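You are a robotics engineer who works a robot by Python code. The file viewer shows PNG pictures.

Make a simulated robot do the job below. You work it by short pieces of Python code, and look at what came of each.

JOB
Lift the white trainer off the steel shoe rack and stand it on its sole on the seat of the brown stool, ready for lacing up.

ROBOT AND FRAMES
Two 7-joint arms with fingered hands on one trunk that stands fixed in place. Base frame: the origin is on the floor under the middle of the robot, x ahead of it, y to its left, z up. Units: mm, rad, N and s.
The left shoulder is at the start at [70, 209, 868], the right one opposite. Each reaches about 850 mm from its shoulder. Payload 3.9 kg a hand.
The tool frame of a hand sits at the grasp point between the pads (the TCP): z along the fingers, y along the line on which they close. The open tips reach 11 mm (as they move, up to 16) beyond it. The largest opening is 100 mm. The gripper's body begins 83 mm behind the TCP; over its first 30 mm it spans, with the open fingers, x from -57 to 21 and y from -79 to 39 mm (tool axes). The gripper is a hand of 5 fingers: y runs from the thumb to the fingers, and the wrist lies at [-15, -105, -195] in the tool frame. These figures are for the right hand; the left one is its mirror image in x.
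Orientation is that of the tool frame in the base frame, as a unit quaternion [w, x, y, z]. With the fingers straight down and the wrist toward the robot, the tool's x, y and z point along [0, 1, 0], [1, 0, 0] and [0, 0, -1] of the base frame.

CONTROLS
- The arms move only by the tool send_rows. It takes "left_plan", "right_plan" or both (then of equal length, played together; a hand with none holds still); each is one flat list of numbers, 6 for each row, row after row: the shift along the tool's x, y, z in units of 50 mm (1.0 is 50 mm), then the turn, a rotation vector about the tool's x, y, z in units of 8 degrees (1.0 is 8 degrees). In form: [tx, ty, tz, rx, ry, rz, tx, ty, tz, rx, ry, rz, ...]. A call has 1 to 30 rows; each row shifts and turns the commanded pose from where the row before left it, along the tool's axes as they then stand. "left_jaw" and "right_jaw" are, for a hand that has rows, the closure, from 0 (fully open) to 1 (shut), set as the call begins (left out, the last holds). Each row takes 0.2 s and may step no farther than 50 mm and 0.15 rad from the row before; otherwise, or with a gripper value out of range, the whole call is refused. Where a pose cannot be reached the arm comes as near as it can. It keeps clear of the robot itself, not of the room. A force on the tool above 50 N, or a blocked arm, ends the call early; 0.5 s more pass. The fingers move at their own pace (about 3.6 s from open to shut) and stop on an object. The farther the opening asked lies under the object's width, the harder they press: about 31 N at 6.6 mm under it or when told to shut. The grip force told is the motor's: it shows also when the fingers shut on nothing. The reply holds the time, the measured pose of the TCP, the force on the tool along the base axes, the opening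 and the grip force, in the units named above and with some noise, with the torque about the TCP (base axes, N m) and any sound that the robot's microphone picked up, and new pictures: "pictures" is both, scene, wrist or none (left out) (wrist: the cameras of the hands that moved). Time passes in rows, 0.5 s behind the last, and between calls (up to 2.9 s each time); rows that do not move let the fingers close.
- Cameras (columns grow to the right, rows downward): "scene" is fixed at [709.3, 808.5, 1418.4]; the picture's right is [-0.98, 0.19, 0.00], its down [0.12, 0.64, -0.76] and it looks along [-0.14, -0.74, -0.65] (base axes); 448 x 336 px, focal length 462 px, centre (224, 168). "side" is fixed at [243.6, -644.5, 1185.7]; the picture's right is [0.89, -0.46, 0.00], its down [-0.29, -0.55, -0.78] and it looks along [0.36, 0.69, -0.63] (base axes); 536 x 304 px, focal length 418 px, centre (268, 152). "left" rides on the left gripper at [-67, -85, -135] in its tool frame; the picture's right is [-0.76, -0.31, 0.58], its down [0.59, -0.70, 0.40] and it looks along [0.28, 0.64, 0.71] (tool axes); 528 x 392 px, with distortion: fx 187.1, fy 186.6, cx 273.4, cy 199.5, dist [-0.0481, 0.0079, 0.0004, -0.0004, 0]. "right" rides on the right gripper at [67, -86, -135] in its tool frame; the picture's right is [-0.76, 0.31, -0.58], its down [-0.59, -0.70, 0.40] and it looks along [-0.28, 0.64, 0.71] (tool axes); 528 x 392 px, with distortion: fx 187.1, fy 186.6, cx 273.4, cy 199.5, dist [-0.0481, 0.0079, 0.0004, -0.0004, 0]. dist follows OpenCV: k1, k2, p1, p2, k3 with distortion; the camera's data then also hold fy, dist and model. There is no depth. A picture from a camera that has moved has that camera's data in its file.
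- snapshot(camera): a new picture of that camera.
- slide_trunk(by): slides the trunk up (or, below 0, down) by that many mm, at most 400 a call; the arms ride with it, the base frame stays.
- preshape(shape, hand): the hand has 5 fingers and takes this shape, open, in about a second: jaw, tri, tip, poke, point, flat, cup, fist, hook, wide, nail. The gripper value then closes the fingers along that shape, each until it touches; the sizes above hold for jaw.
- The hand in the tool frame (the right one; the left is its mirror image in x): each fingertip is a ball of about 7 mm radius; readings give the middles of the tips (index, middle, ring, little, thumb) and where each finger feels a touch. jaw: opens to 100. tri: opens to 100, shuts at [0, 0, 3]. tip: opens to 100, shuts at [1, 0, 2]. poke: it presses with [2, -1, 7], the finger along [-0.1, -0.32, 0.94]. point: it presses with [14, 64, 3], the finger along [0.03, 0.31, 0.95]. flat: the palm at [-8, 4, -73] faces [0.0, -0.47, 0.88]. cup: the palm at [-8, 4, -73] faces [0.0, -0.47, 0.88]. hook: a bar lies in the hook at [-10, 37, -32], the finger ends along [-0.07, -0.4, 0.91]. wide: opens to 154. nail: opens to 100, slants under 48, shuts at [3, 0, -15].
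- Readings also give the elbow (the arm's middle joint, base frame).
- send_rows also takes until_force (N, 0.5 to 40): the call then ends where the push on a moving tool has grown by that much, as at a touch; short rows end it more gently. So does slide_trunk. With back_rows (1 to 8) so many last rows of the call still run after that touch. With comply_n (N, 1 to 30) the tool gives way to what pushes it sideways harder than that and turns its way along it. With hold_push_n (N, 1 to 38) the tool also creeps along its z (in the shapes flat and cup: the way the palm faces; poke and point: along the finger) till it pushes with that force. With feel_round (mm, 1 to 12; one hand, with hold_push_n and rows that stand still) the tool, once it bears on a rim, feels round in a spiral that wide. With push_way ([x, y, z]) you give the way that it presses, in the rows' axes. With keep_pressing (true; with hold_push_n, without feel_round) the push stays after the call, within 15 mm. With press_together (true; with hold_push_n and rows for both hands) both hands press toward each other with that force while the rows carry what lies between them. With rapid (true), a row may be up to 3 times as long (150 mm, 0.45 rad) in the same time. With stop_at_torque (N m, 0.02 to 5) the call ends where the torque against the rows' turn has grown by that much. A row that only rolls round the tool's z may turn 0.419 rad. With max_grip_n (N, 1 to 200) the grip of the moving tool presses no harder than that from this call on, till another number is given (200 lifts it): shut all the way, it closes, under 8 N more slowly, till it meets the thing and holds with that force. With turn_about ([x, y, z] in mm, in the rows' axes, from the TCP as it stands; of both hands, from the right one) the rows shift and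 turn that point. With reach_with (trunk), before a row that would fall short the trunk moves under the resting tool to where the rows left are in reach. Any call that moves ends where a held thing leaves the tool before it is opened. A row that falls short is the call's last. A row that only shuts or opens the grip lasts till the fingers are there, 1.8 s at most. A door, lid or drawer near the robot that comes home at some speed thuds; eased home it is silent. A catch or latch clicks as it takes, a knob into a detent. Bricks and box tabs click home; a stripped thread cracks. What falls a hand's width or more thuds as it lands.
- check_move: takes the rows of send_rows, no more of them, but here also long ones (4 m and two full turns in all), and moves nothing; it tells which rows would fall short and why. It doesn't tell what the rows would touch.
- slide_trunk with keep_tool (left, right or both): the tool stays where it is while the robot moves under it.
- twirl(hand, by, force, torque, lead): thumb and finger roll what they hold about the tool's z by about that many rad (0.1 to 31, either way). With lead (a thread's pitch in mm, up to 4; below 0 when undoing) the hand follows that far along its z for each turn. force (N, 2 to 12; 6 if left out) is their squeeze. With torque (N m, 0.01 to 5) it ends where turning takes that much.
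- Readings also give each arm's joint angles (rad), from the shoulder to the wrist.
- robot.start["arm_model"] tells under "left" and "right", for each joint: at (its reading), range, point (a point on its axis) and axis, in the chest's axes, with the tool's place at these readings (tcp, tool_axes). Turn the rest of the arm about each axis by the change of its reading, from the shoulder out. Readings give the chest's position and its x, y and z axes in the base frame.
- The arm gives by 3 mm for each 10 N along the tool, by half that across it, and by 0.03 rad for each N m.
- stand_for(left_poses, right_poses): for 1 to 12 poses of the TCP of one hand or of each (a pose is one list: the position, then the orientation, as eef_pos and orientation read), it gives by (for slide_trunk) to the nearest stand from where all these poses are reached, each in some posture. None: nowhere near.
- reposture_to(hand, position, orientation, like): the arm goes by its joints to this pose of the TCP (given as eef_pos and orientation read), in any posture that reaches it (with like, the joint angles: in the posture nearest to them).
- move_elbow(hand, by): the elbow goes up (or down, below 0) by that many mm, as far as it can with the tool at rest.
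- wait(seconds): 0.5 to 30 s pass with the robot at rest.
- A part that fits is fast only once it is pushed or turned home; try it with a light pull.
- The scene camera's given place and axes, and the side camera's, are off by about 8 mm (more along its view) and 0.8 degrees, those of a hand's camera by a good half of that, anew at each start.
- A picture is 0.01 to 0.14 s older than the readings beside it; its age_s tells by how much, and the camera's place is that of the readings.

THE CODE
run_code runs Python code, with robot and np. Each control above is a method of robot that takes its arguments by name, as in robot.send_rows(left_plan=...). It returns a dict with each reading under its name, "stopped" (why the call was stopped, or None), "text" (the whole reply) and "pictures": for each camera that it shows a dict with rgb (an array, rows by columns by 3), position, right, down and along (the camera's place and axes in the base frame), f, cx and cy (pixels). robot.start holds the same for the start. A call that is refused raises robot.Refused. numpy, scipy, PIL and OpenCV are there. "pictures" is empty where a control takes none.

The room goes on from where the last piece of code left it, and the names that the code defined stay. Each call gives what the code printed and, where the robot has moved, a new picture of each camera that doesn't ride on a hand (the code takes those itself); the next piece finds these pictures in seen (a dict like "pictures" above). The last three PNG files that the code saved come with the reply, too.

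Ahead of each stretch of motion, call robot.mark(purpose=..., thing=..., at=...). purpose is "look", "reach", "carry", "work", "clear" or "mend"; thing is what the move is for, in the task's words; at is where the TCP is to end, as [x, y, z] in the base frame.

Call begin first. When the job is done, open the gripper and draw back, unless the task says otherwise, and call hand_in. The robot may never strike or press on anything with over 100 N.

Request:
begin()

```text
The code runs in /workdir/runs/start0.
clock: 0.0
left_eef_pos: [564.0, 139.9, 763.1]
left_orientation: [0.001, 0.771, 0.637, 0.001]
left_contact_force: [-0.3, 0.2, -1.0]
left_ft_torque: [0.02, 0.03, -0.01]
left_width: 99.9
left_finger_force: 0.1
left_shape: jaw
left_fingertips: [[-5.8, 55.9, -0.3], [11.3, 56.8, 3.9], [28.7, 58.1, 0.7], [43.1, 54.6, -20.5], [0.2, -57.9, 3.3]]
left_joint angles: [2.649, 0.627, 0.543, 1.936, 1.597, 0.766, -2.501]
left_elbow: [203.4, 364.3, 1069.9]
right_eef_pos: [510.4, -312.8, 716.1]
right_orientation: [0.0, 0.772, 0.636, 0.0]
right_contact_force: [0.4, -0.4, -0.3]
right_ft_torque: [-0.02, 0.01, 0.0]
right_width: 99.9
right_finger_force: 0.0
right_shape: jaw
right_fingertips: [[5.6, 55.1, 0.0], [-10.9, 57.4, 3.1], [-28.1, 57.0, -0.3], [-42.5, 52.5, -20.8], [-0.5, -57.8, 2.5]]
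right_joint angles: [2.939, 0.199, -0.232, 2.15, -0.559, -0.138, 0.476]
right_elbow: [156.0, -267.9, 1133.7]
trunk travel left (down, up): [-509.0, 331.0]
chest position: [-0.1, 0.1, 868.1]
chest axes: [[1.0, 0.0, 0.0], [0.0, 1.0, 0.0], [0.0, 0.0, 1.0]]
at 0 s; pictures: scene, side
```

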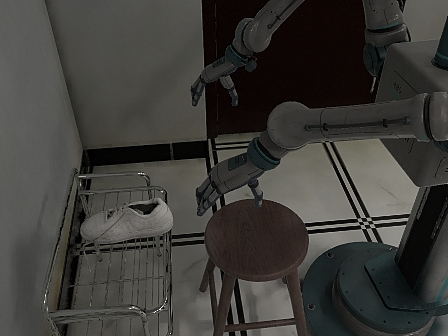

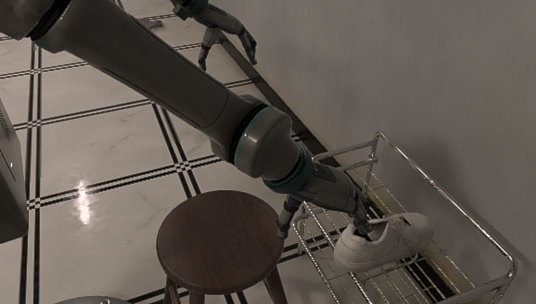

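```python
from PIL import Image
import cv2
print(robot.start.keys())
P={}
for c in ['scene','side','left','right']:
    r=robot.snapshot(camera=c)
    p=r['pictures'][c]; P[c]=p
    print(c,{k:v for k,v in p.items() if k!='rgb'})
def up(rgb,s=3,box=None,gain=1.5):
    im=Image.fromarray(np.clip(np.array(rgb).astype(float)*gain,0,255).astype(np.uint8))
    if box: im=im.crop(box)
    return im.resize((im.width*s,im.height*s),Image.BICUBIC)
up(P['scene']['rgb']).save('a.png');up(P['left']['rgb'],2).save('b.png');up(P['right']['rgb'],2).save('c.png')
print(robot.start['arm_model'])
```

```text
dict_keys(['stopped', 'text', 'clock', 'left_eef_pos', 'left_orientation', 'left_contact_force', 'left_ft_torque', 'left_width', 'left_finger_force', 'left_shape', 'left_fingertips', 'left_joint angles', 'left_elbow', 'right_eef_pos', 'right_orientation', 'right_contact_force', 'right_ft_torque', 'right_width', 'right_finger_force', 'right_shape', 'right_fingertips', 'right_joint angles', 'right_elbow', 'trunk travel left (down, up)', 'chest position', 'chest axes', 'pictures', 'arm_model'])
scene {'position': array([ 709.3,  808.5, 1418.4]), 'right': array([-0.9823,  0.1875,  0.    ]), 'down': array([ 0.1224,  0.6413, -0.7574]), 'along': array([-0.142 , -0.744 , -0.6529]), 'f': 461.6, 'cx': 224.0, 'cy': 168.0, 'age_s': 0.049}
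side {'position': array([ 243.6, -644.5, 1185.7]), 'right': array([ 0.8872, -0.4615,  0.    ]), 'down': array([-0.2886, -0.5547, -0.7804]), 'along': array([ 0.3601,  0.6923, -0.6253]), 'f': 417.6, 'cx': 268.0, 'cy': 152.0, 'age_s': 0.101}
left {'position': array([467.8,  91.5, 896.7]), 'right': array([-0.4435, -0.6857, -0.5772]), 'down': array([-0.5793,  0.7107, -0.3992]), 'along': array([ 0.6839,  0.1573, -0.7124]), 'f': 187.1, 'cx': 273.4, 'cy': 199.5, 'fy': 186.6, 'dist': array([-0.0481,  0.0079,  0.0004, -0.0004,  0.    ]), 'model': 'radial', 'age_s': 0.032}
right {'position': array([ 439.8, -230.7,  852.8]), 'right': array([ 0.1564, -0.8002,  0.579 ]), 'down': array([-0.8028, -0.4445, -0.3973]), 'along': array([ 0.5753, -0.4027, -0.712 ]), 'f': 187.1, 'cx': 273.4, 'cy': 199.5, 'fy': 186.6, 'dist': array([-0.0481,  0.0079,  0.0004, -0.0004,  0.    ]), 'model': 'radial', 'age_s': 0.03}
{'left': {'at': [2.64854, 0.6264, 0.54227, 1.9354, 1.59715, 0.7662, -2.50158], 'range': [[-1.15192, 2.96706], [-0.40143, 2.56563], [-2.56563, 2.56563], [0.03491, 2.51327], [-2.86234, 2.86234], [-2.86234, 2.86234], [-3.00197, 3.00197]], 'point': [[70.0, 139.5, 0.0], [70.0, 208.7, 0.0], [103.1, 259.4, 61.7], [207.1, 365.2, 201.5], [302.9, 312.4, 178.4], [463.7, 175.1, 90.4], [496.3, 168.8, 46.5]], 'axis': [[0.0, -1.0, 0.0], [-0.8809, 0.0, 0.4733], [-0.3834, -0.5862, -0.7137], [0.2169, 0.6939, -0.6866], [-0.702, 0.5996, 0.3842], [0.241, 0.6608, 0.7109], [-0.5917, 0.1142, 0.798]], 'slides': [False, False, False, False, False, False, False], 'tcp': [564.4, 140.4, -104.5], 'tool_axes': [[0.1897, 0.9818, 0.0001], [0.9818, -0.1897, 0.001], [0.001, -0.0001, -1.0]]}, 'right': {'at': [2.93861, 0.19827, -0.23195, 2.15094, -0.55798, -0.1384, 0.47613], 'range': [[-1.15192, 2.96706], [-0.40143, 2.56563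], [-2.56563, 2.56563], [0.03491, 2.51327], [-2.86234, 2.86234], [-2.86234, 2.86234], [-3.00197, 3.00197]], 'point': [[70.0, -139.5, 0.0], [70.0, -208.7, 0.0], [87.1, -225.8, 83.0], [155.0, -272.2, 269.5], [248.7, -289.4, 211.0], [404.7, -307.9, 44.3], [437.2, -314.2, 0.4]], 'axis': [[0.0, -1.0, 0.0], [0.9795, 0.0, -0.2017], [0.1977, -0.197, 0.9603], [0.2638, 0.9541, 0.1415], [0.6812, -0.0805, -0.7276], [0.4601, -0.8733, -0.16], [0.591, -0.115, -0.7984]], 'slides': [False, False, False, False, False, False, False], 'tcp': [510.9, -313.3, -150.6], 'tool_axes': [[0.1906, 0.9817, -0.0004], [0.9817, -0.1906, 0.0004], [0.0003, -0.0005, -1.0]]}}
at 0 s; pictures: a.png, b.png, c.png
```

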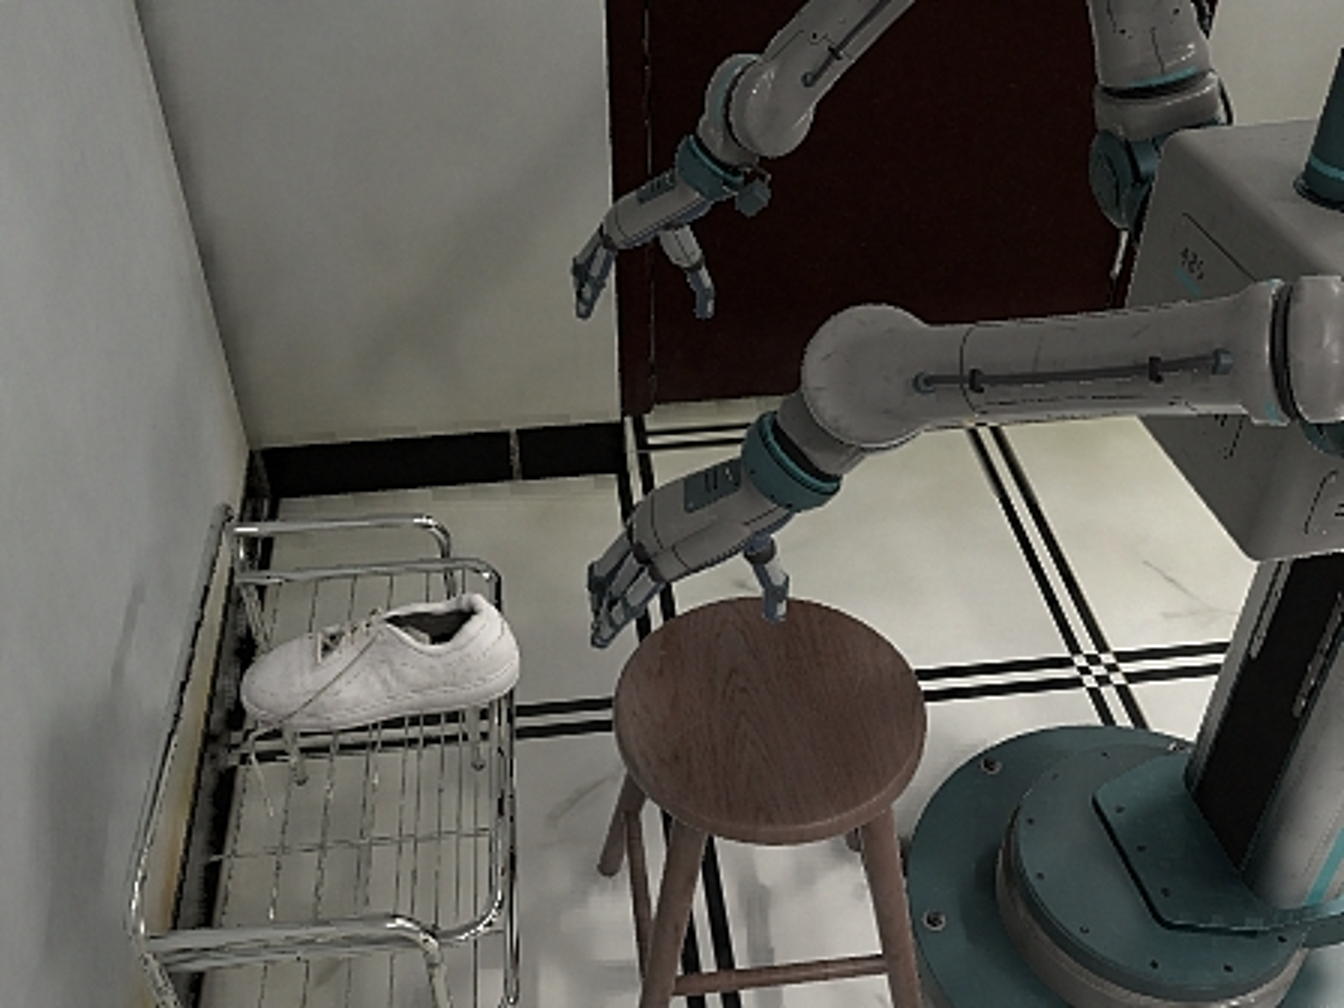

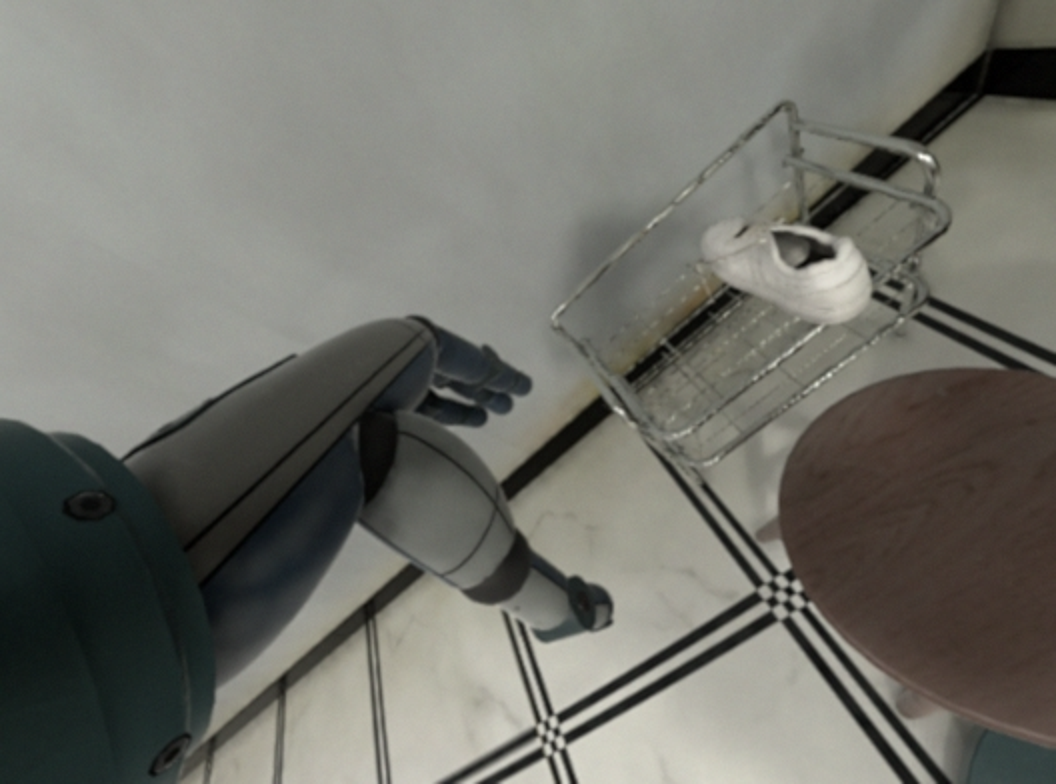

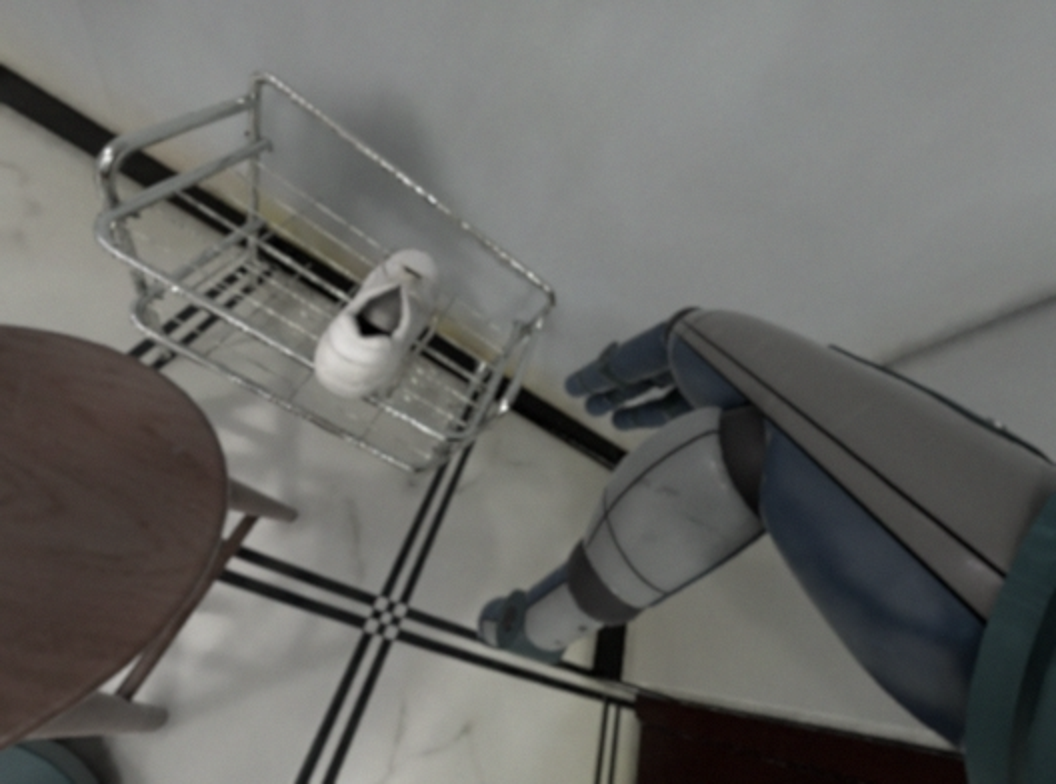

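```python
def snap(c,n=4):
    ims=[]
    for i in range(n):
        p=robot.snapshot(camera=c)['pictures'][c]; ims.append(np.array(p['rgb']).astype(float))
    p=dict(p); p['rgb']=np.mean(ims,0); return p
P={c:snap(c) for c in ['scene','side','left','right']}
from PIL import ImageDraw
def crop(p,box,s=8,gain=1.6,step=10,pts=None):
    im=up(p['rgb'],s,box,gain); d=ImageDraw.Draw(im)
    for x in range((box[0]//step+1)*step,box[2],step):
        X=(x-box[0]+.5)*s; d.line([(X,0),(X,8)],fill='yellow'); d.text((X+2,8),str(x),fill='yellow')
    for y in range((box[1]//step+1)*step,box[3],step):
        Y=(y-box[1]+.5)*s; d.line([(0,Y),(8,Y)],fill='yellow'); d.text((10,Y-4),str(y),fill='yellow')
    for x in range((box[0]//step+1)*step,box[2],step):
        for y in range((box[1]//step+1)*step,box[3],step):
            d.ellipse([(x-box[0]+.5)*s-1,(y-box[1]+.5)*s-1,(x-box[0]+.5)*s+1,(y-box[1]+.5)*s+1],fill='yellow')
    if pts is not None:
        for u,v in pts:
            X,Y=(u-box[0]+.5)*s,(v-box[1]+.5)*s; d.ellipse([X-2,Y-2,X+2,Y+2],fill='red')
    return im
crop(P['scene'],(65,175,195,275)).save('a.png')
crop(P['side'],(320,185,450,285)).save('b.png')
a=crop(P['left'],(340,90,450,180),7);b=crop(P['right'],(140,115,240,205),7)
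im=Image.new('RGB',(a.width+b.width,a.height));im.paste(a,(0,0));im.paste(b,(a.width,0));im.save('c.png')
```

```text
at 0 s; pictures: a.png, b.png, c.png
```

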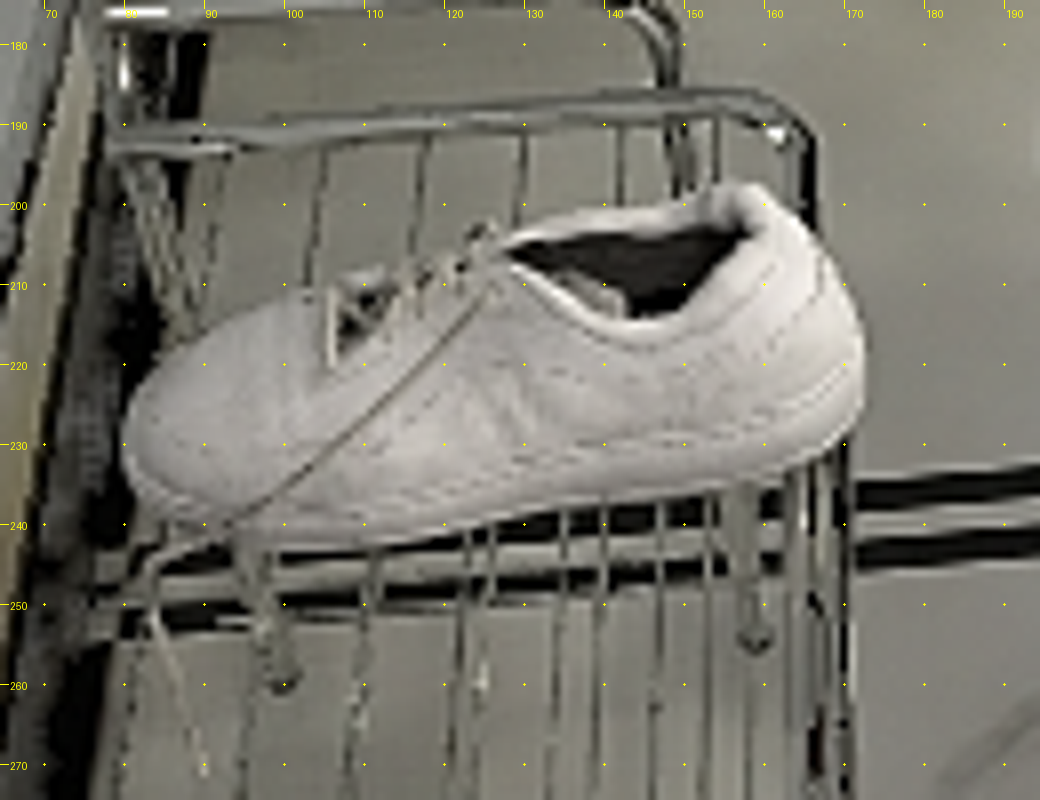

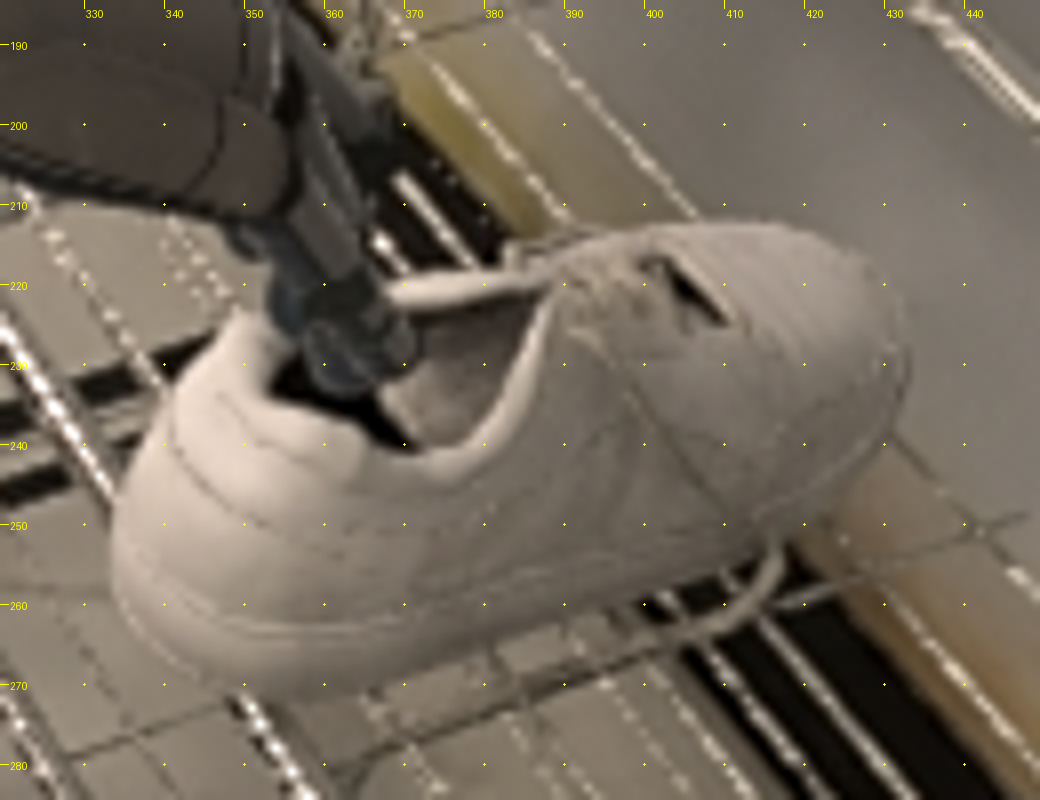

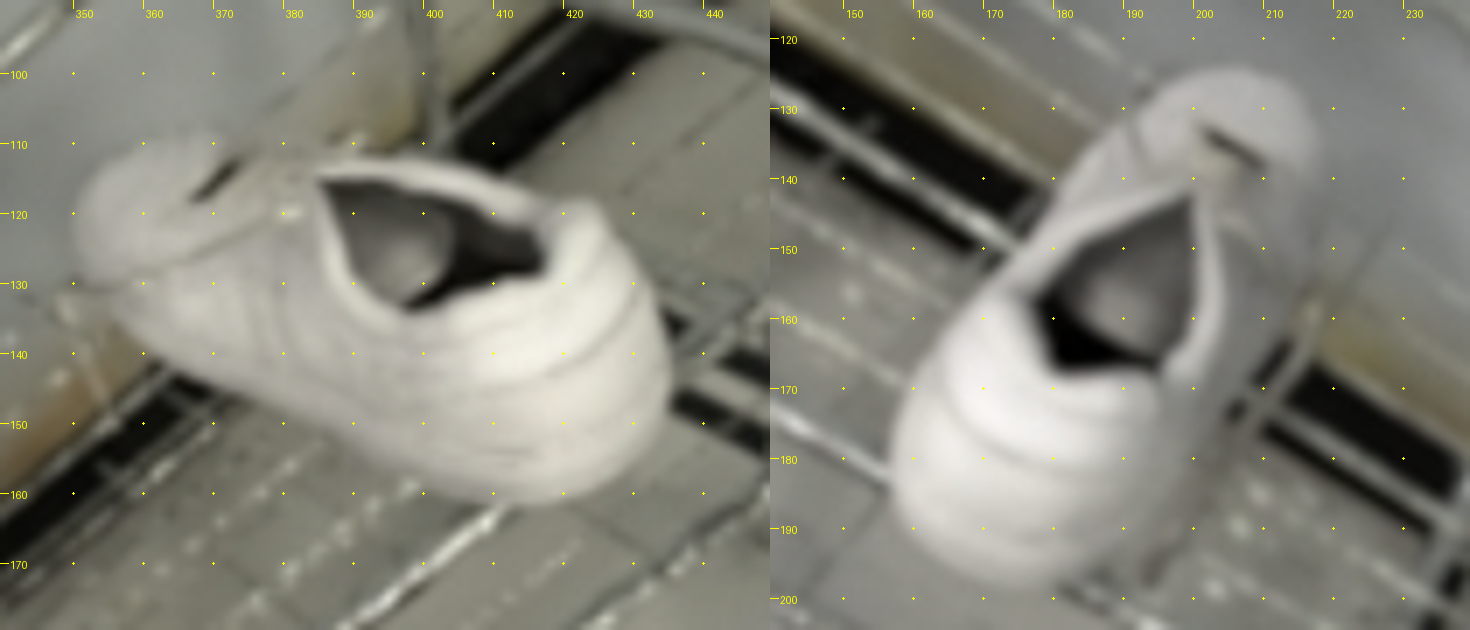

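```python
def Kd(p):
    K=np.array([[p['f'],0,p['cx']],[0,p.get('fy',p['f']),p['cy']],[0,0,1.]]); return K,np.array(p.get('dist',np.zeros(5)),float)
def Rm(p): return np.array([p['right'],p['down'],p['along']],float)
def ray(p,uv):
    K,d=Kd(p); n=cv2.undistortPoints(np.array([[uv]],float),K,d)[0,0]
    v=Rm(p).T@np.array([n[0],n[1],1]); return np.array(p['position'],float),v/np.linalg.norm(v)
def proj(p,X):
    K,d=Kd(p); X=np.atleast_2d(np.array(X,float)); c=(X-p['position'])@Rm(p).T
    return cv2.projectPoints(c,np.zeros(3),np.zeros(3),K,d)[0][:,0]
def tri(obs,PP=None):
    PP=PP or P
    A=np.zeros((3,3));b=np.zeros(3)
    for c,uv in obs.items():
        o,v=ray(PP[c],uv);M=np.eye(3)-np.outer(v,v);A+=M;b+=M@o
    X=np.linalg.solve(A,b)
    return X.round(1),{c:(proj(PP[c],X)[0]-uv).round(1) for c,uv in obs.items()}
def onz(p,uv,z):
    o,v=ray(p,uv); return o+v*(z-o[2])/v[2]
print('throat',tri({'scene':(127.5,206),'side':(388,220.5),'left':(385,115),'right':(200,142)}))
print('slit L',tri({'scene':(106.5,219),'side':(401,216.5),'left':(366.5,118.5),'right':(201,132.5)}))
print('slit R',tri({'scene':(107,210),'side':(410,225),'left':(374,112),'right':(210.5,138.5)}))
print('heel top',tri({'scene':(160,202),'side':(348,232),'left':(421,127),'right':(178,170)}))
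print('rack back L corner',tri({'side':(380,132),'left':(276,160),'right':(130,37),'scene':(45,305)}))
print('rack back R corner',tri({'side':(514,262),'left':(394,51),'right':(276,147),'scene':(76,170)}))
crop(P['scene'],(190,185,320,295)).save('a.png')
crop(P['side'],(145,180,295,304),7).save('b.png')
crop(P['side'],(270,110,536,304),5,step=20).save('c.png')
```

```text
throat (array([ 806.1, -195.8,  452.2]), {'scene': array([ 0.6, -4.3]), 'side': array([5.4, 0.8]), 'left': array([-1.6,  4. ]), 'right': array([-4.3,  0. ])})
slit L (array([ 868.9, -182.8,  422.9]), {'scene': array([ 1.6, -4.4]), 'side': array([6.7, 0.4]), 'left': array([-1.6,  4.4]), 'right': array([-3.7, -0.2])})
slit R (array([ 866.8, -213.8,  424.6]), {'scene': array([ 1.7, -3.3]), 'side': array([6.1, 0.3]), 'left': array([-1.3,  3.2]), 'right': array([-3.4, -0.1])})
heel top (array([ 701.9, -188.4,  456.1]), {'scene': array([ 3.5, -4.2]), 'side': array([7.4, 2.1]), 'left': array([-3.6,  6. ]), 'right': array([-3.3, -2.1])})
rack back L corner (array([1020.7,   99. ,  447.1]), {'side': array([ 3.1, -0. ]), 'left': array([-0.2,  3.4]), 'right': array([-3.7,  0.2]), 'scene': array([-2.2, -5.4])})
rack back R corner (array([ 964.6, -408.6,  451.5]), {'side': array([5.3, 0.8]), 'left': array([-3.2,  4.9]), 'right': array([-4.8,  1. ]), 'scene': array([ 0.7, -7.2])})
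at 0 s; pictures: a.png, b.png, c.png
```

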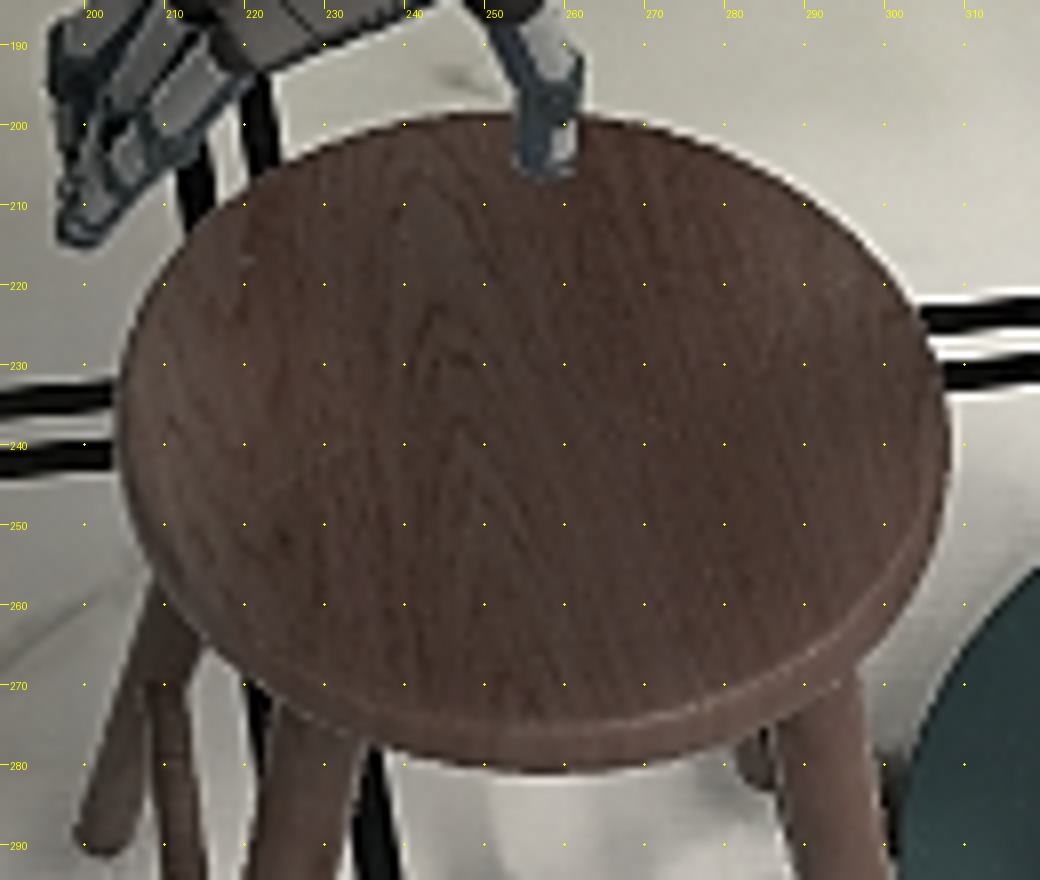

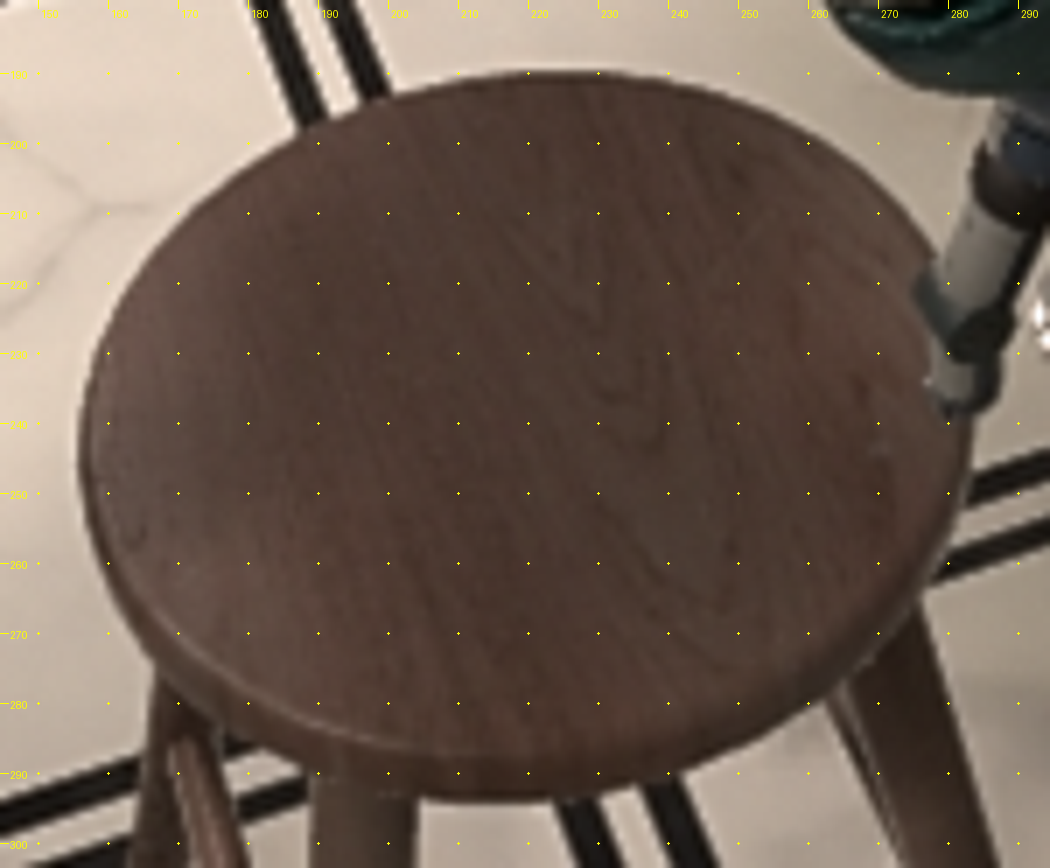

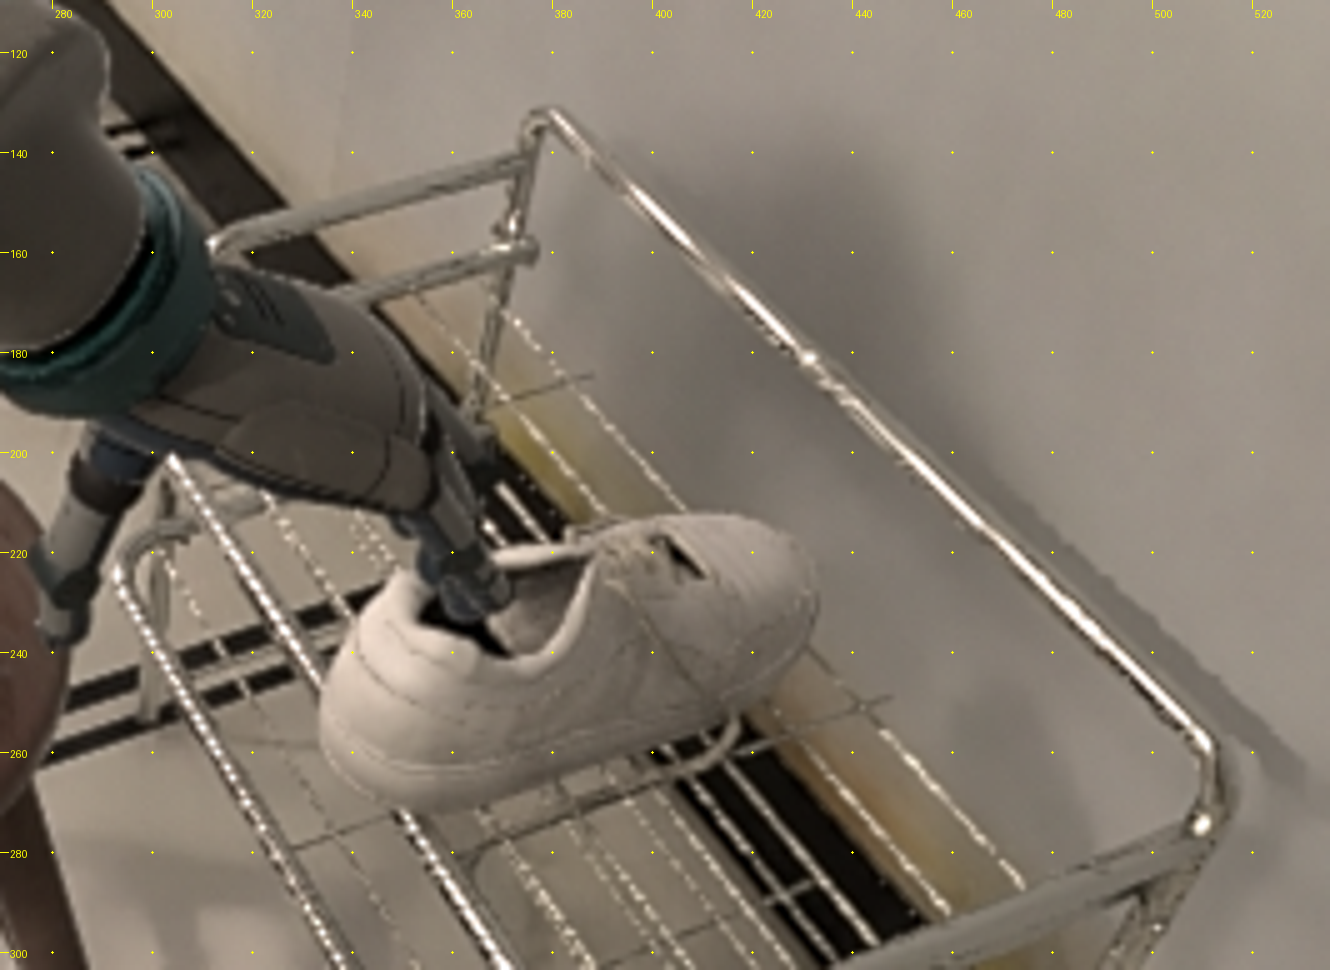

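```python
from scipy.spatial.transform import Rotation as Rot
def Q(q): return Rot.from_quat([q[1],q[2],q[3],q[0]]).as_matrix()
def toq(R): q=Rot.from_matrix(R).as_quat(); return [q[3],q[0],q[1],q[2]]
S=robot.start
tips={h:np.array(S[h+'_fingertips'])@Q(S[h+'_orientation']).T+np.array(S[h+'_eef_pos']) for h in ['left','right']}
allt=np.vstack([tips['left'],tips['right']])
for c in P: print(c,proj(P[c],allt).round(1).tolist())
def hcat(ims):
    im=Image.new('RGB',(sum(i.width for i in ims),max(i.height for i in ims)));x=0
    for i in ims: im.paste(i,(x,0));x+=i.width
    return im
hcat([crop(P['scene'],(180,60,260,120),8,2,pts=proj(P['scene'],allt)),crop(P['scene'],(190,170,270,230),8,2,pts=proj(P['scene'],allt))]).save('a.png')
hcat([crop(P['side'],(190,20,270,90),8,2,pts=proj(P['side'],allt)),crop(P['side'],(270,190,380,260),8,2,pts=proj(P['side'],allt))]).save('b.png')
hcat([crop(P['left'],(190,160,330,340),5,2,pts=proj(P['left'],tips['left'])),crop(P['right'],(220,160,360,340),5,2,pts=proj(P['right'],tips['right']))]).save('c.png')
for c,uv in [('left',(390.5,297)),('right',(192.5,309)),('scene',(365,223)),('side',(184,167)),('side',(35,205)),('side',(36,125)),('left',(275,367))]:
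    print(c,uv,onz(P[c],uv,0).round())
```

```text
scene [[205.3, 190.2], [204.6, 197.4], [203.6, 202.4], [204.9, 199.9], [260.6, 193.6], [199.5, 95.1], [199.0, 93.0], [199.3, 88.8], [200.8, 80.1], [239.0, 94.8]]
side [[257.9, 60.2], [256.3, 58.5], [254.8, 53.9], [251.5, 42.8], [207.0, 67.4], [356.6, 212.7], [362.6, 221.6], [368.0, 228.6], [372.0, 227.1], [287.5, 233.1]]
left [[262.6, 189.5], [253.4, 199.7], [240.3, 206.7], [217.8, 209.5], [302.0, 301.4], [978.5, -367.5], [1087.3, -452.9], [1400.1, -710.2], [2965.3, -2070.2], [25973.4, -13117.5]]
right [[-1781678.2, -1531603.6], [-2981290.8, -2526223.0], [-20677973.8, -17716303.2], [2474221195.9, 2228263957.2], [43868.0, 23483.1], [282.8, 192.3], [292.4, 200.8], [305.0, 208.6], [326.7, 212.4], [244.6, 302.4]]
left (390.5, 297) [527. 159.   0.]
right (192.5, 309) [ 457. -454.    0.]
scene (365, 223) [-107. -356.    0.]
side (184, 167) [554. 744.   0.]
side (35, 205) [-37. 795.   0.]
side (36, 125) [   8. 1386.    0.]
left (275, 367) [584. 760.   0.]
at 0 s; pictures: a.png, b.png, c.png
```

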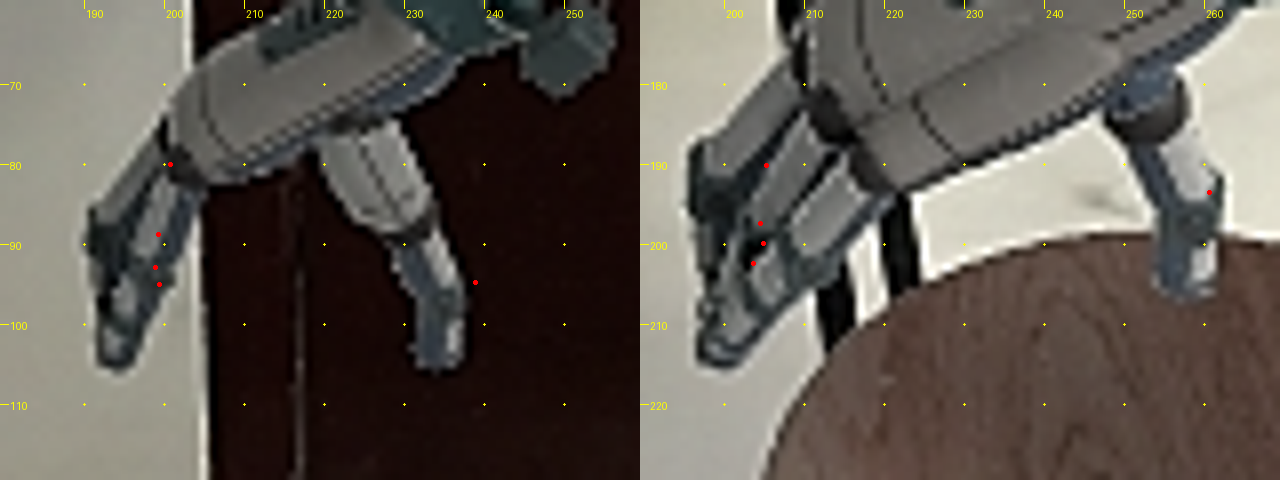

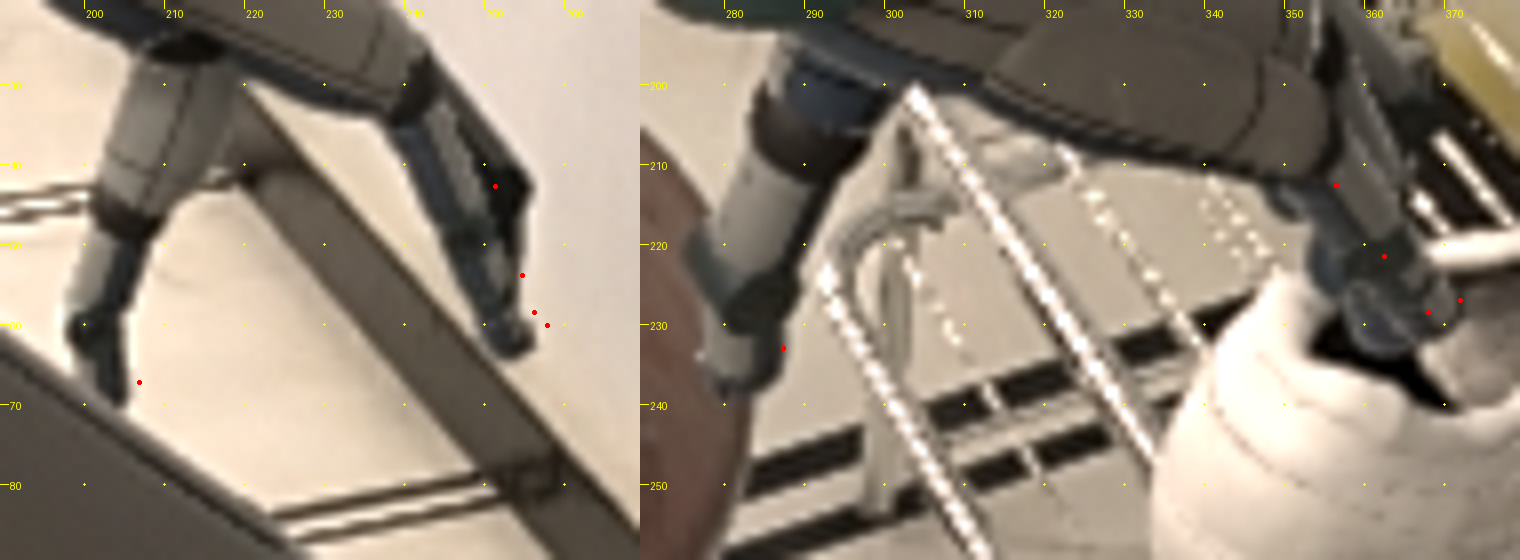

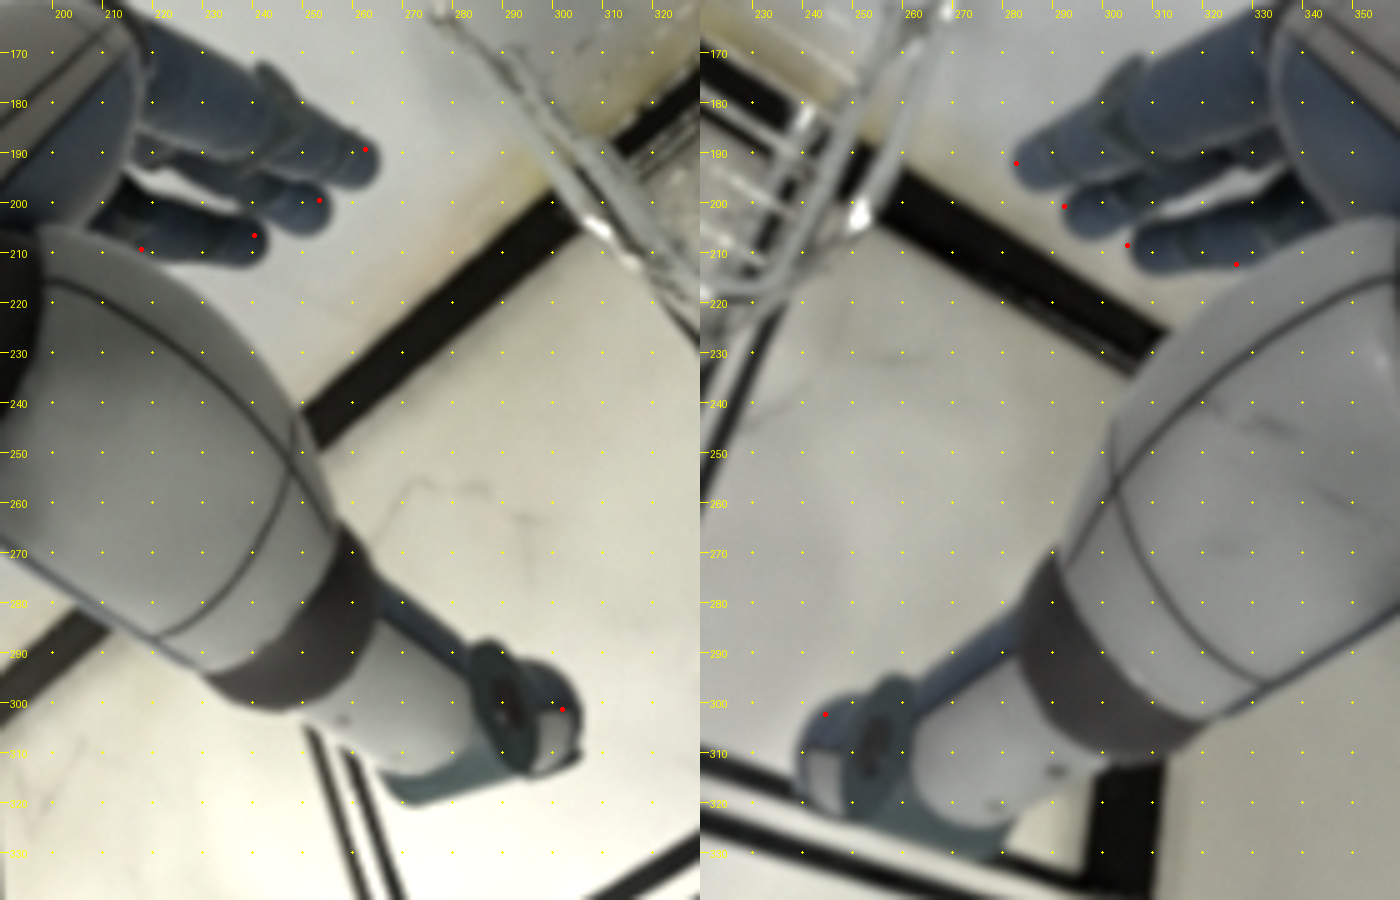

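```python
def vcat(ims):
    im=Image.new('RGB',(max(i.width for i in ims),sum(i.height for i in ims)));y=0
    for i in ims: im.paste(i,(0,y));y+=i.height
    return im
G=[('left',(390.5,297),(1,1)),('right',(192.5,309),(1,0)),('scene',(365,223),(0,0)),('side',(184,167),(1,2)),('side',(35,205),(0,2)),('side',(36,125),(0,3)),('left',(275,367),(1,2)),('side',(36,71),(0,4))]
ims=[crop(P[c],(int(u)-15,int(v)-15,int(u)+15,int(v)+15),11,1.4,5,[(u,v)]) for c,(u,v),_ in G]
vcat([hcat(ims[:4]),hcat(ims[4:])]).save('a.png')
crop(P['left'],(260,30,490,250),5,1.5,10).save('b.png')
crop(P['right'],(35,25,290,250),5,1.5,10).save('c.png')
```

```text
at 0 s; pictures: a.png, b.png, c.png
```

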